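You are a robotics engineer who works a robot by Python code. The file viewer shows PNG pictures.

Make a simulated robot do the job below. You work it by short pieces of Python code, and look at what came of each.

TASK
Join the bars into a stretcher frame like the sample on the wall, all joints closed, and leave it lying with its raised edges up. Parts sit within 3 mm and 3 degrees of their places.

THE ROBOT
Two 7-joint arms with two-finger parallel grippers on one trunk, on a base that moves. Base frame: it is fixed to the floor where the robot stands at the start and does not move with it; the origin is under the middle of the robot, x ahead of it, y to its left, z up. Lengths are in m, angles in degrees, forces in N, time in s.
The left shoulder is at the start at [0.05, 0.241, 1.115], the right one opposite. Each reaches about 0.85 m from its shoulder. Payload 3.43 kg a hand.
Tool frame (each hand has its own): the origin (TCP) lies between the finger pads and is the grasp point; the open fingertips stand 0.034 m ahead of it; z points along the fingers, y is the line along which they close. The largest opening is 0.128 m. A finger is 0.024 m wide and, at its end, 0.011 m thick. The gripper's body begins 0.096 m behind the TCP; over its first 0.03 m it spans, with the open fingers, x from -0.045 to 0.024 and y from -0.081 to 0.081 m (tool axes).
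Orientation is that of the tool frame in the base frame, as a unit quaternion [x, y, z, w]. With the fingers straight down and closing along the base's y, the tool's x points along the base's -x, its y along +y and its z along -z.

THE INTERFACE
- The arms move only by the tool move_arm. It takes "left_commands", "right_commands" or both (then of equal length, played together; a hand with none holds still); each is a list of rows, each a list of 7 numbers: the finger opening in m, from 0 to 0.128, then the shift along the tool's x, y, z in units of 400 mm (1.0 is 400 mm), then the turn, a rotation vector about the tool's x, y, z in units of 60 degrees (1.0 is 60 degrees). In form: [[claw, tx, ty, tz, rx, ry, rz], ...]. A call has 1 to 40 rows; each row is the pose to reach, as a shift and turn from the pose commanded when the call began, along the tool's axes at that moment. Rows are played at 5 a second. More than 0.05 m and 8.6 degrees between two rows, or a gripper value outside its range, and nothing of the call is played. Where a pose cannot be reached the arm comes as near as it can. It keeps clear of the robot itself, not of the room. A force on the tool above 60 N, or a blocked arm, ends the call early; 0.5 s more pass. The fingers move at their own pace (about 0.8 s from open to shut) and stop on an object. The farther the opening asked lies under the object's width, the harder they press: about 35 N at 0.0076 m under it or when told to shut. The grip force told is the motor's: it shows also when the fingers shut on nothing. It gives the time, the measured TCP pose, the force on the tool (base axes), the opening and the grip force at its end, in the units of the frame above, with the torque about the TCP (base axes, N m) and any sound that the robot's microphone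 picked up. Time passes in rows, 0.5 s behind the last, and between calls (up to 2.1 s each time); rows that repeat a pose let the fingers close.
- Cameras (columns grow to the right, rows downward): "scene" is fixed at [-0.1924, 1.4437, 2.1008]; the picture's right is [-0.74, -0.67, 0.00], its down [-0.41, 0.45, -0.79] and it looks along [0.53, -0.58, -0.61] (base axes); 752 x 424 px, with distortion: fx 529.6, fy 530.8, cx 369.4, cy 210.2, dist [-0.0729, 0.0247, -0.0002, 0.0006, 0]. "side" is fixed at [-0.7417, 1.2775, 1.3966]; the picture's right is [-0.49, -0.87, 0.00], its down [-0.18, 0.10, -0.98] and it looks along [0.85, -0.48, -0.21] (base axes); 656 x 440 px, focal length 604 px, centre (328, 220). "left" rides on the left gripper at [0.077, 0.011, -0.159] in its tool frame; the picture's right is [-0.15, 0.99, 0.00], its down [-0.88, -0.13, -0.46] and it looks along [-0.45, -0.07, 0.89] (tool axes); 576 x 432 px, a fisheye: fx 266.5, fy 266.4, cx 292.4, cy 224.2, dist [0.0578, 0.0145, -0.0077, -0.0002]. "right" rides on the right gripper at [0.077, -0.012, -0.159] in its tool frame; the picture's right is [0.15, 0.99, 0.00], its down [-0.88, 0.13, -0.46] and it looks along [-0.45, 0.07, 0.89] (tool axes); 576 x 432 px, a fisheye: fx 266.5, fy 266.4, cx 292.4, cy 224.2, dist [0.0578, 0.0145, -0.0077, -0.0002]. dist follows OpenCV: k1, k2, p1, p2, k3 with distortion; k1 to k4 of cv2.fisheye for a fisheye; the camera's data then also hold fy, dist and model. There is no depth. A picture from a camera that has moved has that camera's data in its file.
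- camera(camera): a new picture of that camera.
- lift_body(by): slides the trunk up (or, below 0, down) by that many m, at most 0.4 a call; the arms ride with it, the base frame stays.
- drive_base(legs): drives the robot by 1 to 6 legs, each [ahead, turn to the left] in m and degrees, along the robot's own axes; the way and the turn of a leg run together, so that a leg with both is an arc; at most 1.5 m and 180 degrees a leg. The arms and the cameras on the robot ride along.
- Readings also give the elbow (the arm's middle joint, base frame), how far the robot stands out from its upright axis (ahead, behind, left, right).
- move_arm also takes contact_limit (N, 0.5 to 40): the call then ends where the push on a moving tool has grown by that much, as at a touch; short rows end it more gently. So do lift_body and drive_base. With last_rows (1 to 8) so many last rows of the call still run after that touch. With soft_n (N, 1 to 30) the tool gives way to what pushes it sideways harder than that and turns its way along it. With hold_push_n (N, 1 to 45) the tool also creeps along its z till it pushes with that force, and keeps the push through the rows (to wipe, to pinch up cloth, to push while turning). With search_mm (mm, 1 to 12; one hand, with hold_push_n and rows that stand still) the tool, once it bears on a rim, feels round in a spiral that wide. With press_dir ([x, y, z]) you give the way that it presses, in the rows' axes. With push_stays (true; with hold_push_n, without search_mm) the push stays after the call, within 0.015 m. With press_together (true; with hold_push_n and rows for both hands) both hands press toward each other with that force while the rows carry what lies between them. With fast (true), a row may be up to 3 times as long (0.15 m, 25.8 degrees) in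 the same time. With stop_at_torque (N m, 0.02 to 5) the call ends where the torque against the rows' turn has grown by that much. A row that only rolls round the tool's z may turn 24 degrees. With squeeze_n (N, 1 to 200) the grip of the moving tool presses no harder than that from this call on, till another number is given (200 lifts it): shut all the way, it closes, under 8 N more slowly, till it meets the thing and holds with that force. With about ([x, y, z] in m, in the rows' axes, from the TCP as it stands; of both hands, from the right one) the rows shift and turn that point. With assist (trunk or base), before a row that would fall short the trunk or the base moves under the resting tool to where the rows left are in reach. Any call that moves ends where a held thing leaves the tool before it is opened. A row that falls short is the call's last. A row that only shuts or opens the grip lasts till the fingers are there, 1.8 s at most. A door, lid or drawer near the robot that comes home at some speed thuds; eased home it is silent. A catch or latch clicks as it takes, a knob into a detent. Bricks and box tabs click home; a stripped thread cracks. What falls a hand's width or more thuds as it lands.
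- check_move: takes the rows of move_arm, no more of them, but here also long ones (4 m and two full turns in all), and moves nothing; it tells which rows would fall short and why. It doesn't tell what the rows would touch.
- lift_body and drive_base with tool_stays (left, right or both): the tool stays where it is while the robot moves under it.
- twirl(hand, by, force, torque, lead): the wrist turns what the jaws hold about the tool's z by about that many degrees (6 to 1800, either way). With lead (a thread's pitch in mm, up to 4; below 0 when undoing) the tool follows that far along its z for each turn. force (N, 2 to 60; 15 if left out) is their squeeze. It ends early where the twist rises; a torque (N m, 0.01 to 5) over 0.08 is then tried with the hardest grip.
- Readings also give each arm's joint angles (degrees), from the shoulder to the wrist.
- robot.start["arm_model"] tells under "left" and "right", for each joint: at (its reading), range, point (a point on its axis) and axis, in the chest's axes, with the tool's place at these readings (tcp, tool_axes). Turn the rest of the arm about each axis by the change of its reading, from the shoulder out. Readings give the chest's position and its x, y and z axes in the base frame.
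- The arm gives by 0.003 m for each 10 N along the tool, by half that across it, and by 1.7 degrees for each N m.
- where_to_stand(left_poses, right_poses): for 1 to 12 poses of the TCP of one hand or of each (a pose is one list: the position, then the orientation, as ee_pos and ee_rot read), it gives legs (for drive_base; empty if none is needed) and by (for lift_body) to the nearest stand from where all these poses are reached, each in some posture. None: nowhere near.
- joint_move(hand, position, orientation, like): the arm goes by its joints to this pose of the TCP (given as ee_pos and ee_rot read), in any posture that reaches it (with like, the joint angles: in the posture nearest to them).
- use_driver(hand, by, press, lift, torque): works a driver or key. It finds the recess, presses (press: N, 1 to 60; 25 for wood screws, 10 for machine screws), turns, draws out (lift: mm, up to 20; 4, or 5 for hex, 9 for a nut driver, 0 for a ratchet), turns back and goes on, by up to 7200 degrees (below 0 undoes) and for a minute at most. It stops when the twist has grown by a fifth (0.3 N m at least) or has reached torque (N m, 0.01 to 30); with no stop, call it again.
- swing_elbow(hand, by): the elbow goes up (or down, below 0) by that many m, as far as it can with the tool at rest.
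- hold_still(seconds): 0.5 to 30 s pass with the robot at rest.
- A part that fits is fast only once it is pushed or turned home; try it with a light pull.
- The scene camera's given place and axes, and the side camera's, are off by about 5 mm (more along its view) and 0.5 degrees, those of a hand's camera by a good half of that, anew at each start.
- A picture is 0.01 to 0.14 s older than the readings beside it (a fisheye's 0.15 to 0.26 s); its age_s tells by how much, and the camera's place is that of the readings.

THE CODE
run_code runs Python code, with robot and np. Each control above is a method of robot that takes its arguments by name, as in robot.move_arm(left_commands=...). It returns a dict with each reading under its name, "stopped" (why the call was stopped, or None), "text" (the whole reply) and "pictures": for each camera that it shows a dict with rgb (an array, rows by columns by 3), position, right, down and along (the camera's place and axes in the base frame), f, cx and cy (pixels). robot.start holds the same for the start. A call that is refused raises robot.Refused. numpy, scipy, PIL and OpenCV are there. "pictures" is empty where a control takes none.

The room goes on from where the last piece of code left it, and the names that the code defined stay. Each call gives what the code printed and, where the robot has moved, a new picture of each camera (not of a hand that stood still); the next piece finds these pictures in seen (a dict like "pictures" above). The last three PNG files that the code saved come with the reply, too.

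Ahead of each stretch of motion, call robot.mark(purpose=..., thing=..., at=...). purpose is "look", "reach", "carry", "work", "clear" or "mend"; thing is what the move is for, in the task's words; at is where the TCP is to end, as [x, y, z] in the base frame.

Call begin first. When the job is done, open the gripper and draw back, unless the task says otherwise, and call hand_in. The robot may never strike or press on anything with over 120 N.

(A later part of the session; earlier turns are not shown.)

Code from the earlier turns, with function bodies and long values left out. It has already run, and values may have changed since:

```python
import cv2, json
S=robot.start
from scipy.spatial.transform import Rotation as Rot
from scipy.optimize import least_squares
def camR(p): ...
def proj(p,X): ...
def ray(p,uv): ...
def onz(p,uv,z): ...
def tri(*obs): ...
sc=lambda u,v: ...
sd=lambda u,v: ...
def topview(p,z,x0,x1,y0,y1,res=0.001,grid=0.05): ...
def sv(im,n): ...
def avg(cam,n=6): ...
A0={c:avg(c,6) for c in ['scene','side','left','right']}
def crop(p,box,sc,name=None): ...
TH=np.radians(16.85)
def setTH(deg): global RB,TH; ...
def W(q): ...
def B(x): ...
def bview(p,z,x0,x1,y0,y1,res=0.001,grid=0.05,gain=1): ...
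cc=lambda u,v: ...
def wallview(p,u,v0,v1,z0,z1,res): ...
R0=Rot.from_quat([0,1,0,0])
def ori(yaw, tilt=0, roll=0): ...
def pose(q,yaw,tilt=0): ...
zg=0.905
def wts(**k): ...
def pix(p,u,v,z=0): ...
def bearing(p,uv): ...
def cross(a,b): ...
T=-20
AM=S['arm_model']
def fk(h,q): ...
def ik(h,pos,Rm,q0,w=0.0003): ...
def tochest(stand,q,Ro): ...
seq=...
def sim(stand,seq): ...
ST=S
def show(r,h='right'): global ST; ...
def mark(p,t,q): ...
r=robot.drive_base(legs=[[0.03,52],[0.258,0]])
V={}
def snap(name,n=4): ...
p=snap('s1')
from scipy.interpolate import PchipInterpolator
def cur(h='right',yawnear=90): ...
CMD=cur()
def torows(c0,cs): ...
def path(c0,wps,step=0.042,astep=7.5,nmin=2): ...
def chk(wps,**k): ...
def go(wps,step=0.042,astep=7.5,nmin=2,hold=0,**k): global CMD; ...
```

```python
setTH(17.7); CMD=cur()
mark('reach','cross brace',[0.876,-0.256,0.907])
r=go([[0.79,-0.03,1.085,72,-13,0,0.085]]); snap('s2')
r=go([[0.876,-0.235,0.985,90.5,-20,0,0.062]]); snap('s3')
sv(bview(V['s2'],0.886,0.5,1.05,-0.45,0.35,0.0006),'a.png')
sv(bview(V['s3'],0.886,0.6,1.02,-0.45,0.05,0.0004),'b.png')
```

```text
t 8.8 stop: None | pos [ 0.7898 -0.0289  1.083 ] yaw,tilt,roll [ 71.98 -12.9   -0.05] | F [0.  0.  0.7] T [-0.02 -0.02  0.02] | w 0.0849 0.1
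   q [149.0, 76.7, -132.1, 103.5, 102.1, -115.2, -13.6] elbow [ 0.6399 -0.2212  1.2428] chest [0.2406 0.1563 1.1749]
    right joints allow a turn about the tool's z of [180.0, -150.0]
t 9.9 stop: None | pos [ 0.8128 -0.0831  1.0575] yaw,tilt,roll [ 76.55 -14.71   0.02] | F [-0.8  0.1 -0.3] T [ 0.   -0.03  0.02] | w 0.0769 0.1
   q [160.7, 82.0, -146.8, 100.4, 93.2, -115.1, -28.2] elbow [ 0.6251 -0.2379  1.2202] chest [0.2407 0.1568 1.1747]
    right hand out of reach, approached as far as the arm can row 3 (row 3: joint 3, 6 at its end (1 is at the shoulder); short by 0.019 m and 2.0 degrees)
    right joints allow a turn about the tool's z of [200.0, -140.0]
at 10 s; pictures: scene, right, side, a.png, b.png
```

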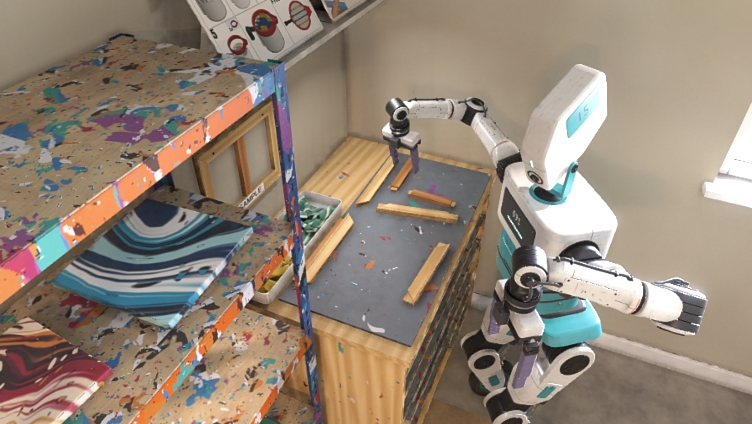

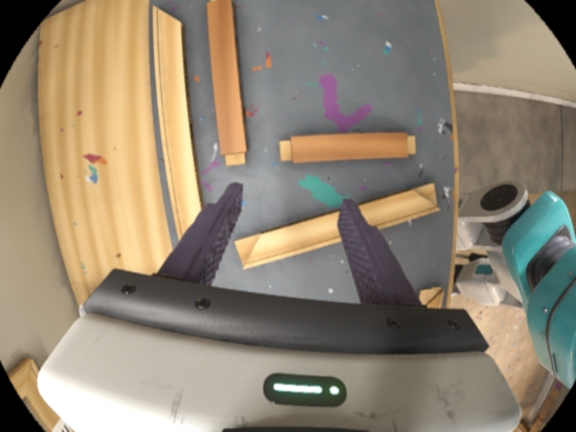

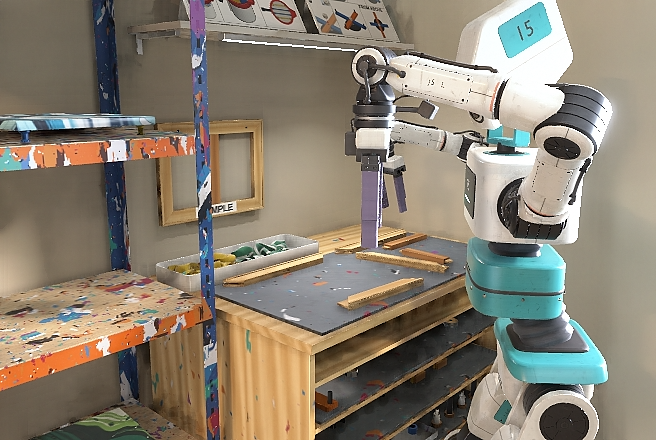

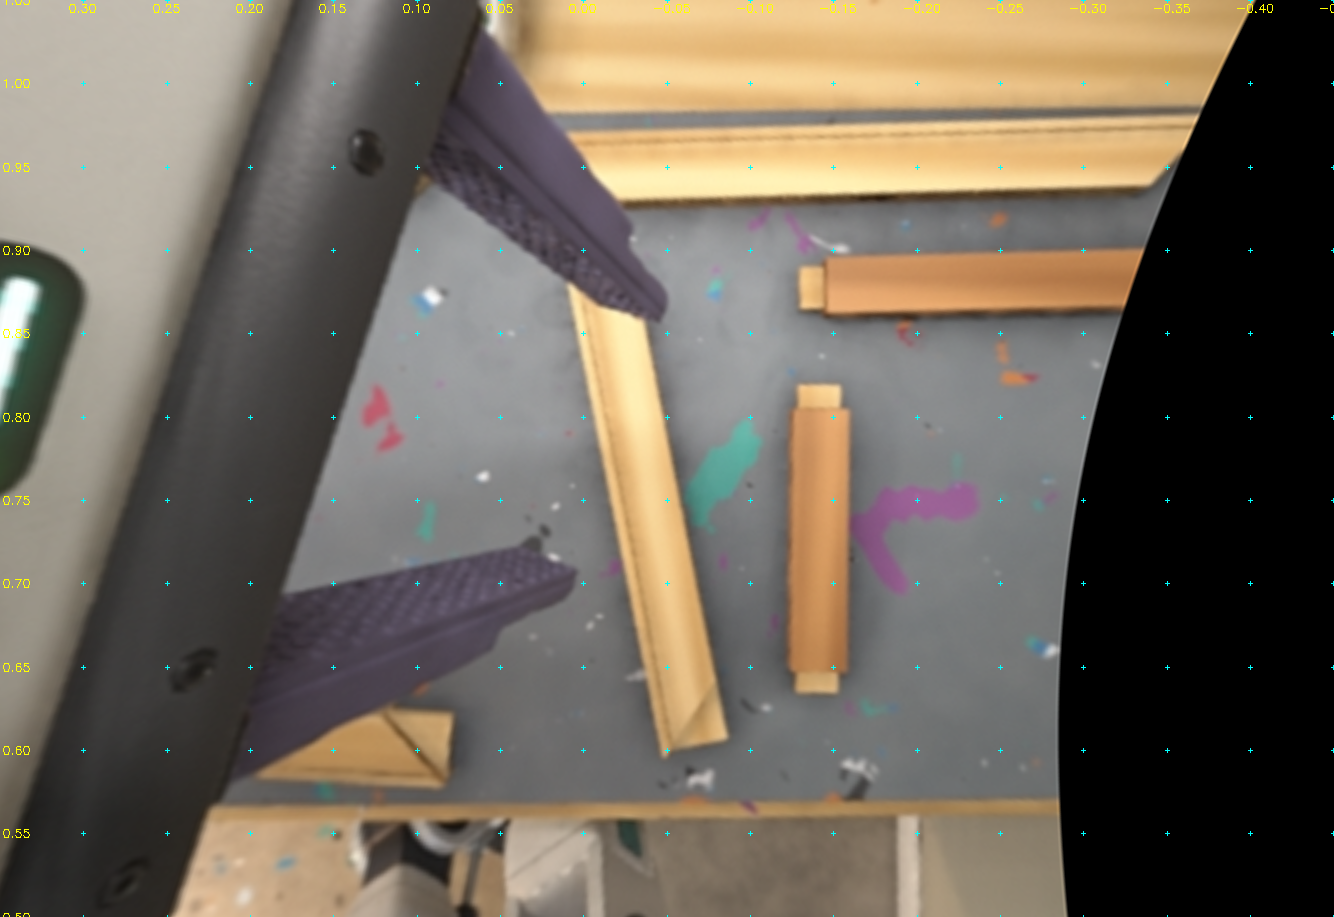

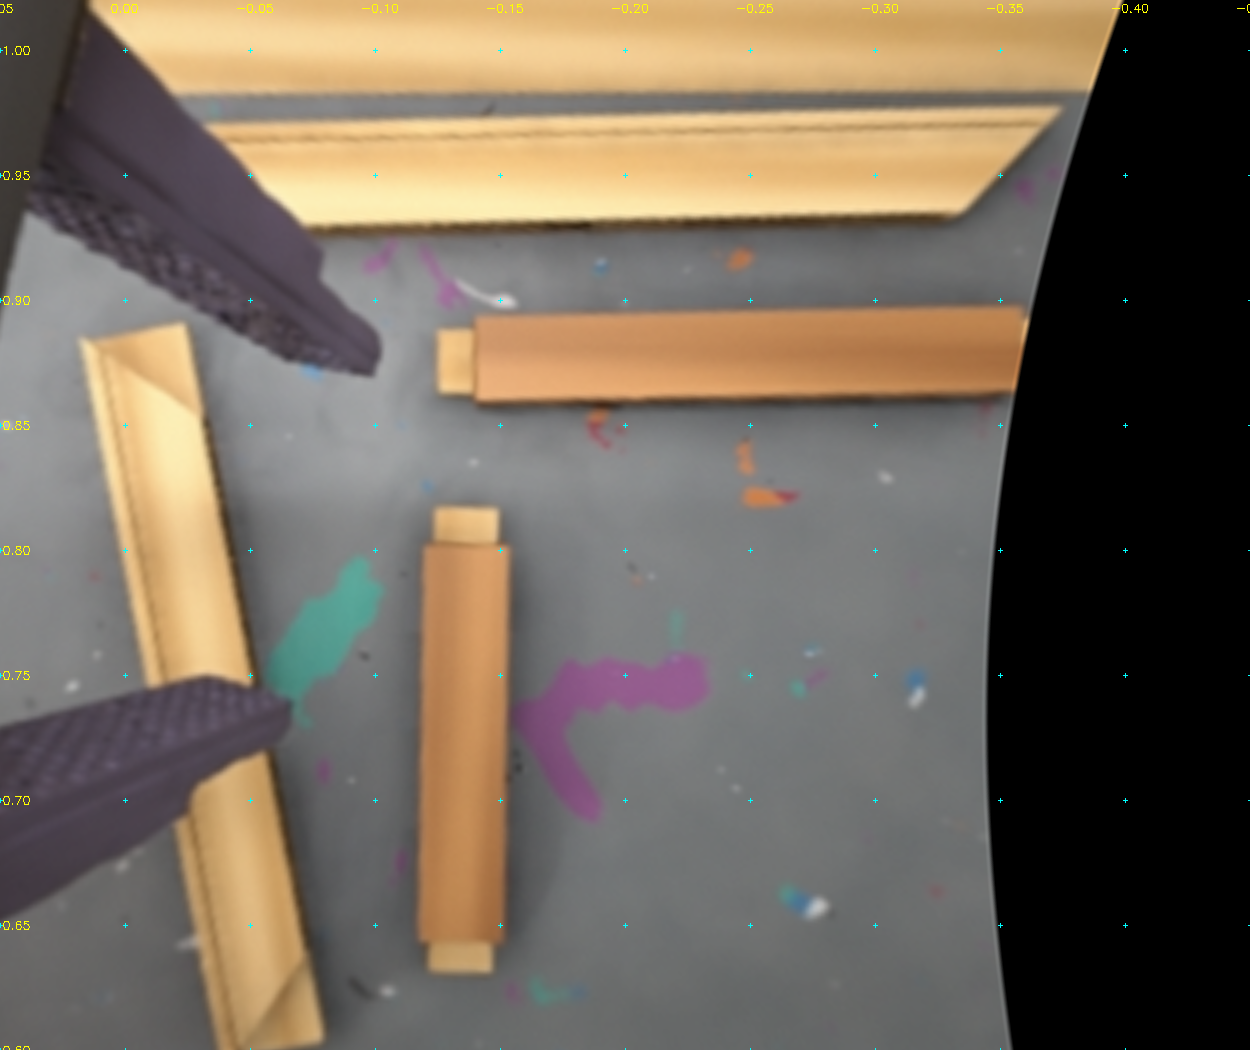

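```python
CMD=cur()
def go(wps,step=0.042,astep=7.5,nmin=2,hold=0,**k):
    global CMD
    cs=list(path(CMD,wps,step,astep,nmin)); cs+= [cs[-1]]*hold
    rows=torows(CMD,cs); t=robot.check_move(right_commands=rows)['text']
    if 'every row is in reach' not in t: raise RuntimeError(t)
    r=robot.move_arm(right_commands=rows,**k); show(r)
    short=any('out of reach' in x for x in r)
    if r['stopped'] or short:
        g=cs[-1][6]; CMD=cur(yawnear=cs[-1][3]); CMD[6]=g
        if short: raise RuntimeError('fell short')
    else: CMD=np.array(cs[-1])
    return r
def handeye0():
    ts=[];Rs=[]
    for q in V.values():
        Rt=Rot.from_quat(q['tq']).as_matrix(); ts.append(Rt.T@(q['position']-q['tp'])); Rs.append(Rt.T@camR(q).T)
    return np.mean(ts,0),Rot.from_matrix(np.array(Rs)).mean().as_matrix()
print(handeye0())
HT=np.array([0.077,-0.0115,-0.159]); HR=handeye0()[1]
def mkcam(p,pos,Rc):
    q=dict(p); q['position']=pos; q['right'],q['down'],q['along']=Rc.T; return q
def gmask(p):
    m=np.zeros((432,576),np.uint8); cv2.circle(m,(292,224),305,255,-1); m[:3]=0;m[:,:3]=0;m[:,-3:]=0
    cv2.fillPoly(m,[np.array([(25,432),(25,365),(70,300),(95,255),(200,280),(400,298),(480,302),(530,390),(530,432)])],0)
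    c=mkcam(p,HT,HR)
    for s in (-1,1):
        pts=[(x,s*(p['w']/2+y),z) for x in(-.016,.016) for z,ys in((0.037,(-.004,.016)),(-0.1,(-.004,.028))) for y in ys]
        cv2.fillConvexPoly(m,cv2.convexHull(proj(c,pts).astype(np.int32)),0)
    return m
# bars (bench u,v, direction, length, width) for masking
BARS={'A':(0.946,0.279,90,0.44,0.07),'B':(0.953,-0.177,91.2,0.40,0.04),'C':(0.60,0.238,87,0.3,0.04),'D':(0.745,-0.03,11,0.3,0.04),'E':(0.878,-0.25,91,0.25,0.035),'F':(0.724,-0.135,0,0.19,0.035)}
def boxpts(b,m=0.002,z=(0.868,0.894)):
    u,v,a,l,w=b; a=np.radians(a); d=np.array([np.cos(a),np.sin(a)]); n=np.array([-d[1],d[0]])
    return np.array([np.r_[np.array([u,v])+d*s*(l/2+m)+n*t*(w/2+m),zz] for s in np.linspace(-1,1,9) for t in(-1,1) for zz in z])
def vmask(p):
    if 'mask' in p: return p['mask']
    m=gmask(p) if 'w' in p else np.full(p['rgb'].shape[:2],255,np.uint8)
    for b in BARS.values():
        q=proj(p,W(boxpts(b))).reshape(9,4,2)
        for i in range(8):
            qq=q[i:i+2].reshape(-1,2)
            if np.abs(qq).max()<1500: cv2.fillConvexPoly(m,cv2.convexHull(qq.astype(np.int32)),0)
    p['mask']=m; return m
ZM=0.868; CAL={}
def cam(n): return CAL.get(n,V[n])
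EXT=(0.55,0.98,-0.39,0.53); RES=0.0005
def rect(n):
    p=cam(n); im=bview(p,ZM,*EXT,RES,0).astype(np.float32)
    q=dict(p); q['rgb']=vmask(V[n]); m=bview(q,ZM,*EXT,RES,0)>250
    im=cv2.GaussianBlur(im,(0,0),1.5)
    bg=cv2.medianBlur(im.astype(np.uint8),81).astype(np.float32)
    return im,m,np.abs(im-bg).max(2)
def px2b(c,r): return np.array([EXT[1]-r*RES,EXT[3]-c*RES,ZM])
def matches(names,srch=16,h=18):
    RC={n:rect(n) for n in names}; ok={n:cv2.erode(RC[n][1].astype(np.uint8),np.ones((2*h+7,2*h+7),np.uint8))>0 for n in names}
    cand=[]
    for n in names:
        g=RC[n][0]; e=sum(cv2.cornerMinEigenVal(np.ascontiguousarray(g[...,k]),15,ksize=3) for k in range(3))*ok[n]
        e=cv2.GaussianBlur(e,(0,0),3)*ok[n]
        pk=(e==cv2.dilate(e,np.ones((25,25))))&(e>2.0)
        for r_,c_ in zip(*np.nonzero(pk)):
            cand.append((np.linalg.norm(W(px2b(c_,r_))-cam(n)['position']),n,r_,c_))
    cand.sort(); used=[]; tracks=[]; H,Wd=ok[names[0]].shape; g=h+srch
    for d,n,r_,c_ in cand:
        if r_<g or c_<g or r_>=H-g or c_>=Wd-g or any(abs(r_-a)<24 and abs(c_-b)<24 for a,b in used): continue
        t=RC[n][0][r_-h:r_+h+1,c_-h:c_+h+1]; tr={n:proj(cam(n),W(px2b(c_,r_)))}
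        for k in names:
            if k==n or not ok[k][r_,c_]: continue
            s=cv2.matchTemplate(RC[k][0][r_-g:r_+g+1,c_-g:c_+g+1],t,cv2.TM_CCOEFF_NORMED)
            i,j=np.unravel_index(s.argmax(),s.shape)
            if s[i,j]<0.85 or min(i,j)==0 or max(i,j)==2*srch: continue
            di=0.5*(s[i-1,j]-s[i+1,j])/(s[i-1,j]-2*s[i,j]+s[i+1,j]); dj=0.5*(s[i,j-1]-s[i,j+1])/(s[i,j-1]-2*s[i,j]+s[i,j+1])
            tr[k]=proj(cam(k),W(px2b(c_+j+dj-srch,r_+i+di-srch)))
        if len(tr)>1: tracks.append((px2b(c_,r_)[:2],tr)); used.append((r_,c_))
    return tracks
def toolpose(p):
    # mean of the TCP reading and the one implied by the camera data
    R2=camR(p).T@HR.T; t2=p['position']-R2@HT
    return (0.6*p['tp']+0.4*t2),Rot.from_matrix([Rot.from_quat(p['tq']).as_matrix(),R2]).mean().as_matrix()
HE=np.zeros(6); TP={}
def rv(x): return cv2.Rodrigues(np.asarray(x,float))[0]
def calcam(n,he,d=np.zeros(6)):
    if n not in TP: TP[n]=toolpose(V[n])
    t,R=TP[n]; t=t+d[:3]; R=rv(d[3:])@R
    q=mkcam(V[n],t+R@(HT+he[:3]),R@rv(he[3:])@HR); q['T']=(t,R); return q
def ba(names,srch=16):
    global ZM,HE
    tr=matches(names,srch); nv=len(names)
    idx={n:[i for i,t in enumerate(tr) if n in t[1]] for n in names}; ob={n:np.array([tr[i][1][n] for i in idx[n]]).reshape(-1,2) for n in names}
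    x0=np.r_[HE,ZM,np.zeros(6*nv),np.array([t[0] for t in tr]).ravel()]
    sp=np.r_[[0.0004]*3,[np.radians(0.08)]*3]
    def f(x):
        P=x[7+6*nv:].reshape(-1,2); P=W(np.c_[P,np.full(len(P),x[6])]); o=[x[:3]/0.003,x[3:6]/np.radians(0.35)]
        for k,n in enumerate(names):
            d=x[7+6*k:13+6*k]; o.append(d/sp)
            e=(proj(calcam(n,x[:6],d),P[idx[n]])-ob[n]).ravel()/0.25; o.append(e/(1+(e/2.5)**2)**0.25)
        return np.concatenate(o)
    s=least_squares(f,x0,x_scale=0.001,max_nfev=12); x=s.x; HE=x[:6]; ZM=x[6]
    sdv=np.sqrt(np.diag(np.linalg.inv(s.jac.T@s.jac)))
    print('tracks',len(tr),'HE mm',HE[:3]*1e3,'deg',np.degrees(HE[3:]),'ZM',round(ZM,4),'sd',sdv[:3]*1e3,np.degrees(sdv[3:6]),sdv[6]*1e3)
    P=x[7+6*nv:].reshape(-1,2); P=W(np.c_[P,np.full(len(P),x[6])])
    for k,n in enumerate(names):
        d=x[7+6*k:13+6*k]; CAL[n]=calcam(n,HE,d)
        print(' ',n,len(idx[n]),'rms',np.round(np.sqrt(np.mean((proj(CAL[n],P[idx[n]])-ob[n])**2)),2) if idx[n] else None,np.round(B(d[:3])*1e3,2),np.round(np.degrees(B(d[3:])),2))
ba(['s1','s2','s3'],20); ba(['s1','s2','s3'],10)
chk([[0.84,-0.13,0.99,81,-13,0,0.07],[0.878,-0.245,0.965,91,-18,0,0.06]])
chk([[0.878,-0.245,0.965,91,-15,0,0.06]])
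chk([[0.878,-0.245,0.965,91,-10,0,0.06]])
```

```text
(array([ 0.0766, -0.0108, -0.159 ]), array([[ 0.1461, -0.8805, -0.4509],
       [ 0.9893,  0.1298,  0.0672],
       [-0.0006, -0.4559,  0.89  ]]))
tracks 45 HE mm [-4.1928  1.5949  1.5493] deg [-0.0662 -0.2398 -0.0272] ZM 0.868 sd [2.6107 2.6809 2.9596] [0.1244 0.1869 0.2046] 3.6705949299764833
  s1 13 rms 0.18 [ 0.09 -0.26  0.01] [-0.09  0.01  0.08]
  s2 45 rms 0.09 [-0.88  1.95  0.67] [ 0.23  0.13 -0.23]
  s3 35 rms 0.08 [ 0.79 -1.69 -0.68] [-0.15 -0.12  0.14]
tracks 43 HE mm [-3.7806  1.7736  1.6593] deg [-0.0647 -0.2209 -0.0362] ZM 0.8675 sd [2.6211 2.6809 2.9599] [0.1246 0.1876 0.2045] 3.6821831555858777
  s1 13 rms 0.17 [ 0.09 -0.25  0.  ] [-0.08  0.01  0.09]
  s2 43 rms 0.09 [-0.84  1.93  0.6 ] [ 0.23  0.14 -0.24]
  s3 33 rms 0.09 [ 0.75 -1.67 -0.6 ] [-0.15 -0.13  0.14]
7 every row is in reach
7 right hand would fall short: row 2, 3, 4, 5 (row 2: joint 3, 6 at its end (1 is at the shoulder); short by 0.029 m and 2.0 degrees; another posture of the arm reaches the last pose; with assist the robot looks for a place from which the rows are in reach)
7 right hand would fall short: row 2, 3, 4, 5 (row 2: joint 3, 6 at its end (1 is at the shoulder); short by 0.029 m and 2.0 degrees; another posture of the arm reaches the last pose; with assist the robot looks for a place from which the rows are in reach)
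at 10 s; pictures: scene, side
```

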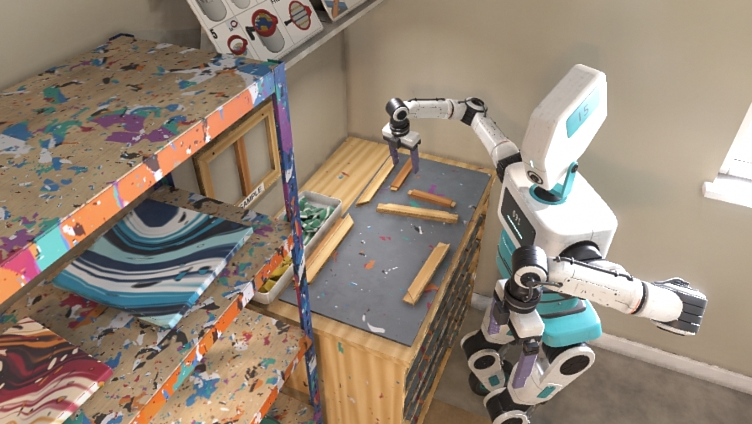

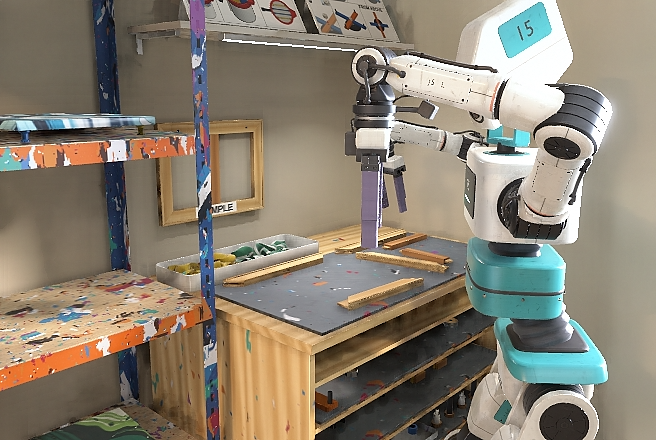

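```python
old=V['s3']; p=snap('s3'); TP.pop('s3',None); CAL.pop('s3',None)
print(B(old['position']),B(p['position']),B(seen['right']['position']) if 'right' in seen else None, old['age_s'],p['age_s'])
a=np.float32(old['rgb'][20:170,150:440].mean(2)); b=np.float32(p['rgb'][20:170,150:440].mean(2)); print(cv2.phaseCorrelate(a,b))
r=go([[0.84,-0.13,0.99,81,-13,0,0.07],[0.878,-0.245,0.965,91,-18,0,0.06]])
p=snap('s4a'); print(B(p['position']))
```

```text
[ 0.8161 -0.1176  1.2316] [ 0.8161 -0.1176  1.2316] [ 0.8161 -0.1176  1.2316] 0.228 0.228
((0.0031838580567864483, 0.012283974011154442), 0.985314414469401)
t 11.7 stop: None | pos [ 0.8773 -0.2451  0.9645] yaw,tilt,roll [ 91.15 -18.08  -0.37] | F [ 0.1  1.2 -0.2] T [-0.01  0.01 -0.01] | w 0.0599 0.1
   q [127.6, 96.7, -120.0, 82.4, 67.8, -103.2, -72.0] elbow [ 0.5955 -0.266   1.1545] chest [0.2399 0.1572 1.1754]
    right joints allow a turn about the tool's z of [240.0, -100.0]
[ 0.8905 -0.2688  1.1401]
at 12 s; pictures: scene, right, side
```

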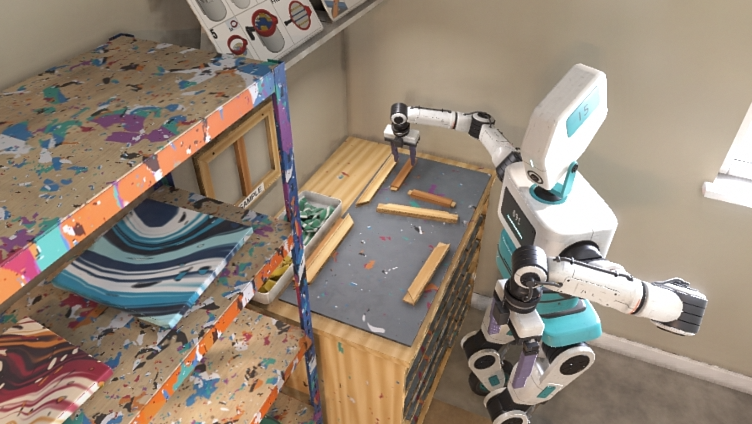

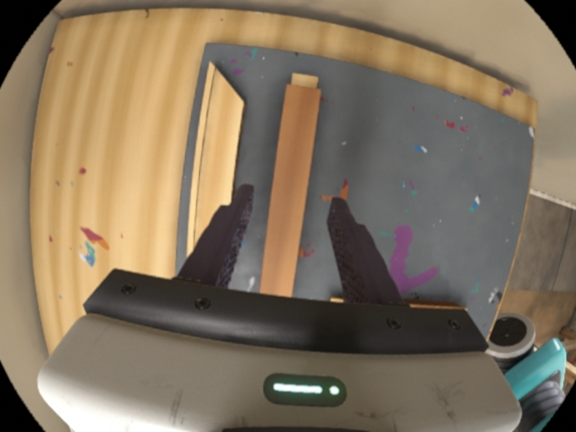

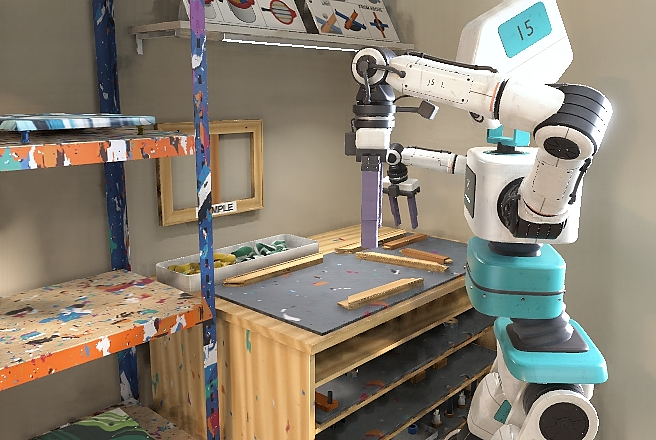

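```python
def settle(name,n=4):
    r=robot.hold_still(seconds=0.5); show(r); TP.pop(name,None); CAL.pop(name,None); p=snap(name,n); CAL[name]=calcam(name,HE); return p
old=V.pop('s4a'); p=settle('s4')
a=np.float32(old['rgb'][20:170,150:440].mean(2)); b=np.float32(p['rgb'][20:170,150:440].mean(2)); print(cv2.phaseCorrelate(a,b))
LOOSE={'s1':4,'s2':8,'s3':5,'s0':10}
import inspect
def ba(names,srch=16,quiet=False):
    global ZM,HE,PTS
    tr=matches(names,srch); nv=len(names)
    idx={n:[i for i,t in enumerate(tr) if n in t[1]] for n in names}; ob={n:np.array([tr[i][1][n] for i in idx[n]]).reshape(-1,2) for n in names}
    x0=np.r_[HE,ZM,np.zeros(6*nv),np.array([t[0] for t in tr]).ravel()]
    sp=np.r_[[0.0004]*3,[np.radians(0.08)]*3]
    def cc(n,he,d):
        if 'w' in V[n]: return calcam(n,he,d)
        return mkcam(V[n],V[n]['position']+d[:3],rv(d[3:])@camR(V[n]).T)
    def f(x):
        P=x[7+6*nv:].reshape(-1,2); P=W(np.c_[P,np.full(len(P),x[6])]); o=[x[:3]/0.003,x[3:6]/np.radians(0.35),extra(x)]
        for k,n in enumerate(names):
            d=x[7+6*k:13+6*k]; o.append(d/sp/LOOSE.get(n,1))
            e=(proj(cc(n,x[:6],d),P[idx[n]])-ob[n]).ravel()/0.25; o.append(e/(1+(e/2.5)**2)**0.25)
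        return np.concatenate(o)
    s=least_squares(f,x0,x_scale=0.001,max_nfev=10); x=s.x; HE=x[:6]; ZM=x[6]
    sdv=np.sqrt(np.diag(np.linalg.inv(s.jac.T@s.jac)))
    print('tracks',len(tr),'HE mm',HE[:3]*1e3,'deg',np.degrees(HE[3:]),'ZM',round(ZM,4),'sd',sdv[:3]*1e3,np.degrees(sdv[3:6]),sdv[6]*1e3)
    P=x[7+6*nv:].reshape(-1,2); P=W(np.c_[P,np.full(len(P),x[6])])
    for k,n in enumerate(names):
        d=x[7+6*k:13+6*k]; CAL[n]=cc(n,HE,d)
        if not quiet: print(' ',n,len(idx[n]),'rms',np.round(np.sqrt(np.mean((proj(CAL[n],P[idx[n]])-ob[n])**2)),2) if idx[n] else None,np.round(B(d[:3])*1e3,2),np.round(np.degrees(B(d[3:])),2))
extra=lambda x:np.zeros(0)
V['scene']=dict(A0['scene']); LOOSE['scene']=np.r_[[20]*3,[8]*3]
NS=['s1','s2','s3','s4','scene']
ba(NS,26,True); ba(NS,10)
sv(bview(cam('s4'),ZM+0.018,0.8,1.02,-0.45,-0.1,0.0003),'a.png')
im=crop(p,(160,160,420,320),5); im=np.clip(im*2.0,0,255).astype(np.uint8)
for he,col in((np.zeros(6),(255,0,0)),(HE,(0,255,0))):
    c=mkcam(p,HT+he[:3],rv(he[3:])@HR)
    for s in(-1,1):
        for x in(-.012,.012):
            for y in (0,0.011):
                q=(proj(c,[x,s*(p['w']/2+y),0.034])-[160,160]+0.5)*5; cv2.circle(im,tuple(int(v) for v in q),3,col,-1)
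sv(im,'b.png')
```

```text
t 12.2 stop: None | pos [ 0.8773 -0.2447  0.9646] yaw,tilt,roll [ 90.98 -18.09  -0.34] | F [-0.7 -0.4  0.4] T [-0.01  0.01 -0.01] | w 0.0599 0.0
   q [127.6, 96.8, -120.0, 82.6, 67.7, -103.2, -71.8] elbow [ 0.5955 -0.266   1.1545] chest [0.2399 0.1572 1.1754]
    left_mean force [-0.16, -0.3, 0.31]
    right_mean force [0.04, 0.07, 0.45]
((0.18328159045211123, 4.9268547773799725), 0.6874474546644422)
tracks 53 HE mm [-0.6441  2.4104  1.287 ] deg [-0.1361  0.1517 -0.1746] ZM 0.8673 sd [2.5309 2.4158 2.9236] [0.1527 0.1784 0.2174] 3.383211870902735
tracks 51 HE mm [0.0474 2.2373 0.6843] deg [-0.0938  0.1257 -0.1779] ZM 0.868 sd [2.5417 2.4297 2.9402] [0.1544 0.1798 0.2179] 3.4138947369085026
  s1 15 rms 0.12 [0.23 0.34 0.04] [-0.05 -0.11  0.08]
  s2 39 rms 0.07 [-2.64  4.35  1.41] [ 0.3   0.08 -0.37]
  s3 38 rms 0.06 [-0.53 -0.88 -0.3 ] [ 0.23  0.02 -0.04]
  s4 19 rms 0.07 [ 0.04 -0.04 -0.01] [-0.02  0.    0.01]
  scene 4 rms 0.43 [ 2.17 -5.28  0.51] [ 0.04  0.15 -0.04]
at 12 s; pictures: scene, side, a.png, b.png
```

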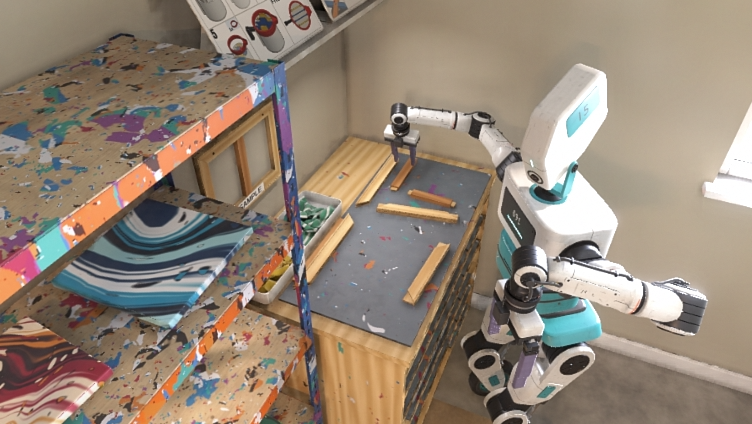

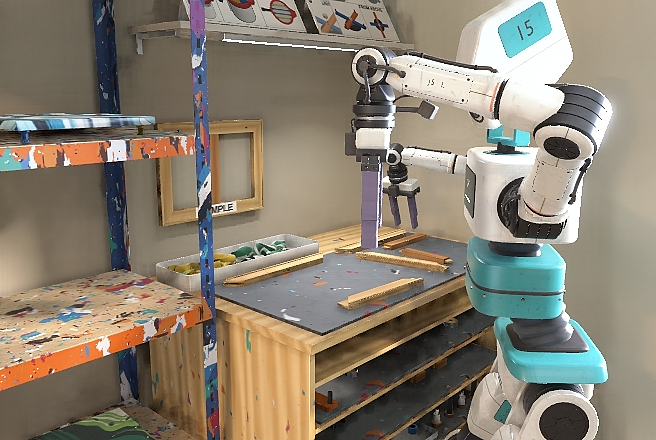

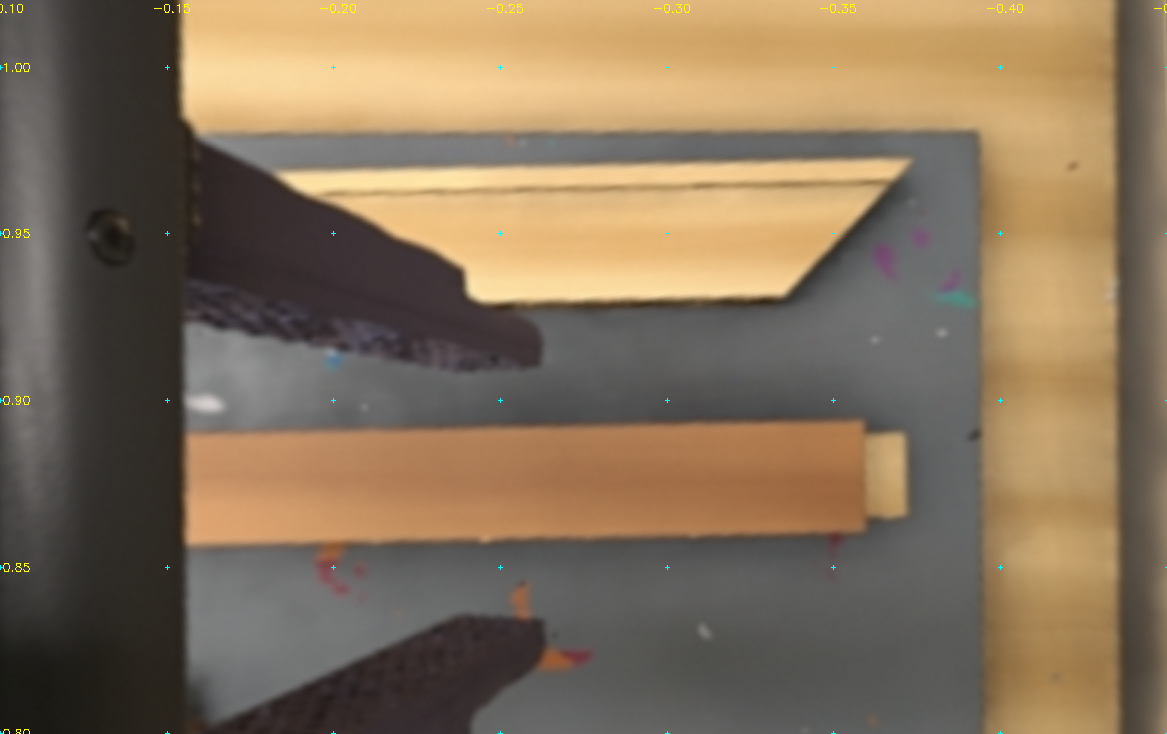

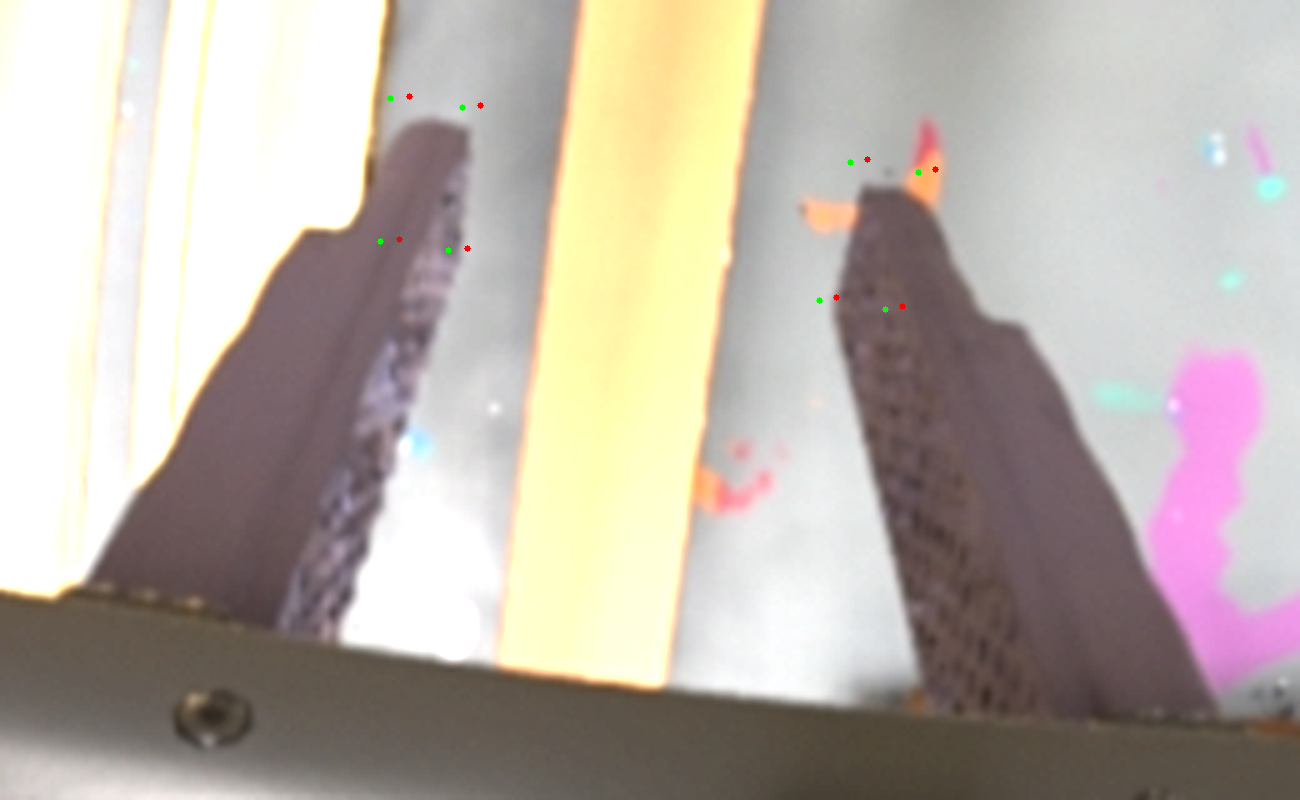

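```python
FT=np.array([(468,130),(460,250),(862,187),(836,308)])/5-0.5+160
FP=np.array([(0.0103,-0.03,0.034),(-0.0103,-0.03,0.034),(0.0103,0.03,0.034),(-0.0103,0.03,0.034)])
extra=lambda x:((proj(mkcam(V['s4'],HT+x[:3],rv(x[3:6])@HR),FP)-FT)/0.7).ravel()
ba(NS,10); print(extra(HE))
def path(c0,wps,step=0.042,astep=7.5,nmin=2):
    P=np.array([c0]+[list(w) for w in wps],float)
    def cost(a,b): return max(np.linalg.norm(a[:3]-b[:3])/step,np.linalg.norm(a[3:6]-b[3:6])/astep,1e-6)
    s=np.r_[0,np.cumsum([cost(P[i],P[i+1])+1e-3 for i in range(len(P)-1)])]
    f=PchipInterpolator(s,P); ss=np.linspace(0,s[-1],300); Q=f(ss)
    d=np.r_[0,np.cumsum([cost(Q[i],Q[i+1]) for i in range(299)])]
    n=nmin
    while True:
        w=np.minimum(1,np.minimum(np.arange(1,n+1)/2.6,(np.arange(n,0,-1)/3.3)**1.6))
        if w.sum()>=d[-1]: break
        n+=1
    return f(np.interp(np.cumsum(w)/w.sum()*d[-1],d,ss))
from scipy.ndimage import map_coordinates, gaussian_filter1d
def edge(n,a,b,z,w=0.005,N=20,sign=0,ch=None):
    # edge points near the line a-b (bench u,v) at height z; sign>0: wood on the left of a->b
    p=cam(n) if isinstance(n,str) else n
    a=np.array(a,float);b=np.array(b,float); d=(b-a)/np.linalg.norm(b-a); nn=np.array([-d[1],d[0]])
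    I=np.asarray(p['rgb'],float); I=I[...,0] if ch is None else I@np.array(ch)
    t=np.arange(-w,w,0.0001); out=[]
    for s in np.linspace(0,1,N):
        c=a+(b-a)*s; pr=0
        for o in(-0.001,0,0.001):
            q=c+o*d+t[:,None]*nn; uv=proj(p,W(np.c_[q,np.full(len(t),z)])); pr=pr+map_coordinates(I,[uv[:,1],uv[:,0]],order=1)
        g=gaussian_filter1d(pr,5,order=1); g=np.abs(g) if sign==0 else g*sign
        out.append(c+t[g.argmax()]*nn)
    out=np.array(out); sx=(out-a)@d; sy=(out-a)@nn; k=np.ones(N,bool)
    for _ in range(3):
        co=np.polyfit(sx[k],sy[k],1); e=sy-np.polyval(co,sx); k=np.abs(e)<max(2.5*np.median(np.abs(e)),0.0002)
    Ln=np.linalg.norm(b-a); mid=a+d*Ln/2+nn*np.polyval(co,Ln/2)
    return np.r_[mid,np.degrees(np.arctan2(d[1],d[0])+np.arctan(co[0])),e[k].std()*1e3]
zt=ZM+0.018
e1=edge('s4',(0.8935,-0.34),(0.890,-0.16),zt,sign=1); e2=edge('s4',(0.860,-0.34),(0.8565,-0.16),zt,sign=-1); e3=edge('s4',(0.868,-0.359),(0.886,-0.359),zt,sign=-1)
print(e1,e2,e3)
uc=(e1[0]+e2[0])/2; ya=(e1[2]+e2[2])/2; vc=e3[1]+0.11
r=go([[uc+0.0005,vc+0.008,ZM+0.0405,ya,-18,0.3,0.056]],step=0.03); p=settle('s5')
NS.append('s5'); ba(NS,10)
sv(bview(cam('s5'),ZM+0.018,0.8,1.02,-0.45,-0.1,0.0003),'a.png')
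```

```text
tracks 51 HE mm [0.7514 0.2806 3.4664] deg [-0.0493  0.1463 -0.3031] ZM 0.8652 sd [0.8494 0.6396 1.4214] [0.144  0.1742 0.1856] 1.9579260296550753
  s1 15 rms 0.13 [0.23 0.66 0.2 ] [-0.01 -0.12  0.04]
  s2 40 rms 0.07 [-2.37  4.51  1.43] [ 0.33  0.16 -0.41]
  s3 38 rms 0.06 [-0.49 -0.65 -0.37] [ 0.24  0.06 -0.06]
  s4 19 rms 0.07 [ 0.04 -0.07 -0.02] [-0.02  0.01  0.01]
  scene 3 rms 0.38 [ 2.03 -8.14 -1.05] [0.03 0.27 0.15]
[ 0.7375 -0.0523 -0.4282  1.0122 -0.0648 -0.3136 -0.4522 -0.7921]
[ 0.8937 -0.25   91.2723  0.0794] [ 0.8603 -0.25   91.1765  0.0705] [ 0.877  -0.3616  1.1709  0.0896]
t 13.5 stop: None | pos [ 0.8794 -0.243   0.9077] yaw,tilt,roll [ 91.35 -18.23  -0.01] | F [-0.   1.2 -0.3] T [-0.01 -0.03  0.01] | w 0.0569 0.0
   q [121.6, 96.4, -125.6, 82.6, 70.3, -92.2, -68.1] elbow [ 0.5934 -0.2662  1.1549] chest [0.24   0.1573 1.1754]
    right joints allow a turn about the tool's z of [240.0, -100.0]
t 14.0 stop: None | pos [ 0.8794 -0.243   0.9079] yaw,tilt,roll [ 91.35 -18.23  -0.01] | F [ 0.7 -0.2 -0.4] T [ 0.01  0.03 -0.02] | w 0.0569 0.0
   q [121.7, 96.5, -125.5, 82.6, 70.3, -92.3, -68.2] elbow [ 0.5934 -0.2662  1.1549] chest [0.24   0.1573 1.1754]
    left_mean force [0.1, -0.43, -0.18]
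    right_mean force [-0.07, 0.05, -0.1]
tracks 58 HE mm [0.8408 0.4794 3.4477] deg [ 0.0094  0.122  -0.292 ] ZM 0.8654 sd [0.7895 0.5635 1.4152] [0.1204 0.1454 0.1816] 1.8280343415748161
  s1 15 rms 0.13 [0.37 0.22 0.01] [-0.01 -0.08  0.08]
  s2 41 rms 0.07 [-2.33  4.27  1.6 ] [ 0.28  0.14 -0.38]
  s3 37 rms 0.06 [-0.12 -0.83 -0.4 ] [ 0.13  0.11 -0.07]
  s4 23 rms 0.08 [ 0.26 -0.52  0.26] [-0.04  0.02  0.02]
  scene 4 rms 0.37 [ 2.07 -6.97  0.31] [0.04 0.23 0.08]
  s5 24 rms 0.06 [-0.25  0.49 -0.27] [ 0.03 -0.02 -0.01]
at 14 s; pictures: scene, right, side, a.png
```

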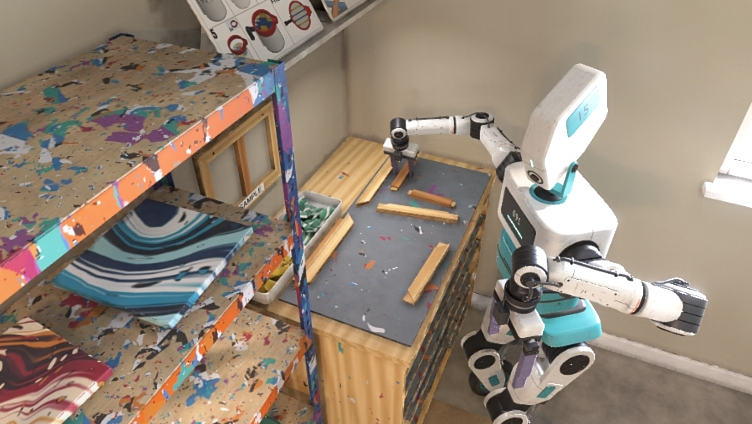

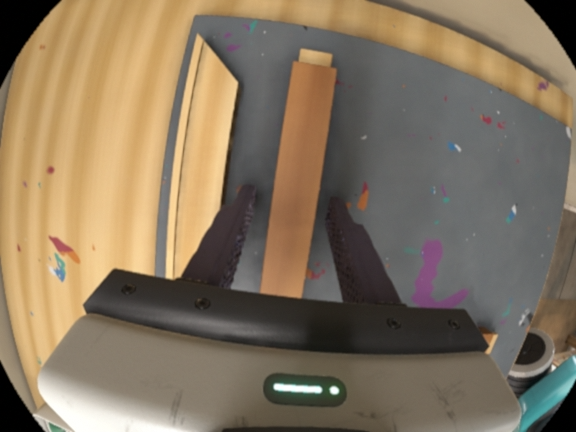

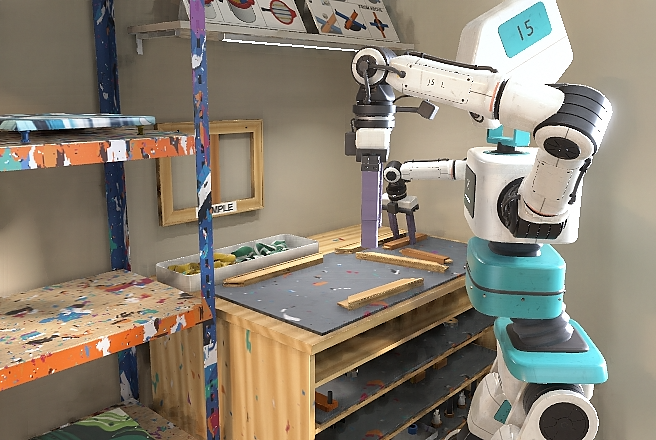

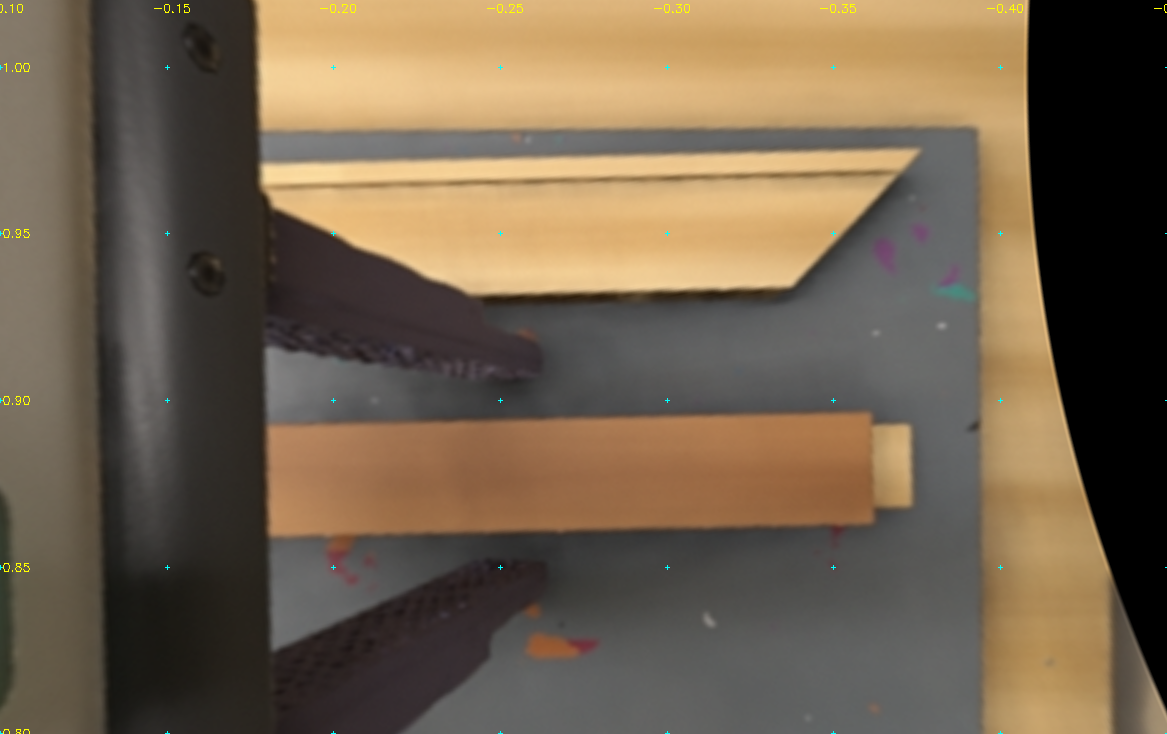

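```python
for dz in(0.016,0.018,0.020):
    zt=ZM+dz; print('dz',dz)
    for n in['s2','s3','s4','s5']:
        print(n,'Bin',edge(n,(0.933,-0.32),(0.932,-0.26),zt,w=0.004,sign=-1)[[0,2]],'Bout',edge(n,(0.974,-0.33),(0.9725,-0.24),zt+0.003,w=0.004,sign=1)[[0,2]],'Efar',edge(n,(0.8955,-0.31),(0.8935,-0.19),zt,sign=1)[[0,2]],'Enear',edge(n,(0.862,-0.31),(0.860,-0.19),zt,sign=-1)[[0,2]], 'end',edge(n,(0.868,-0.361),(0.886,-0.361),zt,w=0.003)[1] if n in('s4','s5') else edge(n,(0.868,-0.141),(0.886,-0.141),zt,w=0.004)[1])
def rel(du=0,dv=0,dz=0,dy=0,dt=0,dr=0,g=None):
    c=CMD+[du,dv,dz,dy,dt,dr,0]
    if g is not None: c[6]=g
    return c
def play(cs,**k):
    global CMD
    rows=torows(CMD,cs); t=robot.check_move(right_commands=rows)['text']
    if 'every row is in reach' not in t: raise RuntimeError(t)
    r=robot.move_arm(right_commands=rows,**k); show(r)
    short=any('out of reach' in x for x in r)
    if r['stopped'] or short:
        g=cs[-1][6]; CMD=cur(yawnear=cs[-1][3]); CMD[6]=g
        if short: raise RuntimeError('fell short')
    else: CMD=np.array(cs[-1])
    print('   CMD',CMD)
    return r
r=play([rel(-0.0015,0,-0.0035,0,0.2,g=0.046),rel(-0.0015,0,-0.0035,0,0.2,g=0.0)])
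p=settle('gE')
```

```text
dz 0.016
s2 Bin [ 0.9338 91.4486] Bout [ 0.9739 91.4177] Efar [ 0.8949 91.3444] Enear [ 0.8608 91.1702] end -0.1421254385964912
s3 Bin [ 0.9334 91.5635] Bout [ 0.9735 91.4395] Efar [ 0.8946 91.3463] Enear [ 0.8604 91.187 ] end -0.14197149122807018
s4 Bin [ 0.9329 91.4363] Bout [ 0.9728 91.3677] Efar [ 0.894  91.2493] Enear [ 0.8603 91.1186] end -0.36277905056759546
s5 Bin [ 0.9332 91.3299] Bout [ 0.9729 91.3995] Efar [ 0.8941 91.3545] Enear [ 0.8604 91.1322] end -0.3629452205882353
dz 0.018
s2 Bin [ 0.933  91.4404] Bout [ 0.9729 91.3249] Efar [ 0.8944 91.3811] Enear [ 0.8604 91.2276] end -0.14188835569315444
s3 Bin [ 0.9328 91.5032] Bout [ 0.9726 91.4868] Efar [ 0.8941 91.3695] Enear [ 0.8602 91.108 ] end -0.1423048245614035
s4 Bin [ 0.9325 91.4309] Bout [ 0.9721 91.3695] Efar [ 0.894  91.2429] Enear [ 0.8605 91.0933] end -0.36209166666666665
s5 Bin [ 0.9327 91.3883] Bout [ 0.9721 91.3931] Efar [ 0.8941 91.362 ] Enear [ 0.8607 91.1499] end -0.3620283088235294
dz 0.02
s2 Bin [ 0.9323 91.3899] Bout [ 0.9719 91.2986] Efar [ 0.8937 91.2972] Enear [ 0.86   91.2045] end -0.14154573443412452
s3 Bin [ 0.9321 91.5372] Bout [ 0.9717 91.6701] Efar [ 0.8937 91.3497] Enear [ 0.86   91.1424] end -0.14219649122807015
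s4 Bin [ 0.9322 91.4363] Bout [ 0.9715 91.3649] Efar [ 0.8939 91.2683] Enear [ 0.8608 91.122 ] end -0.36139594083247334
s5 Bin [ 0.9323 91.3695] Bout [ 0.9713 91.405 ] Efar [ 0.894  91.3545] Enear [ 0.8609 91.1267] end -0.36104904411764704
t 14.9 stop: None | pos [ 0.8762 -0.2418  0.905 ] yaw,tilt,roll [ 91.47 -18.19   0.23] | F [-0.6 -0.9  6.6] T [-0.24 -0.02  0.01] | w 0.0329 35.1
   q [121.3, 96.9, -125.5, 83.1, 70.2, -91.9, -68.0] elbow [ 0.5899 -0.2662  1.1546] chest [0.2398 0.1588 1.1755]
    right joints allow a turn about the tool's z of [240.0, -100.0]
   CMD [  0.876   -0.2436   0.9022  91.2244 -17.8      0.3      0.    ]
t 15.4 stop: None | pos [ 0.8762 -0.2418  0.905 ] yaw,tilt,roll [ 91.37 -18.02   0.27] | F [-1.8 -1.   6.2] T [-0.15 -0.03  0.  ] | w 0.0329 34.7
   q [121.3, 96.9, -125.5, 83.1, 70.2, -91.9, -68.0] elbow [ 0.5952 -0.266   1.1539] chest [0.2398 0.1587 1.1755]
    left_mean force [0.02, 0.26, 0.02]
    right_mean force [-0.97, -0.85, 6.6]
at 15 s; pictures: scene, right, side
```

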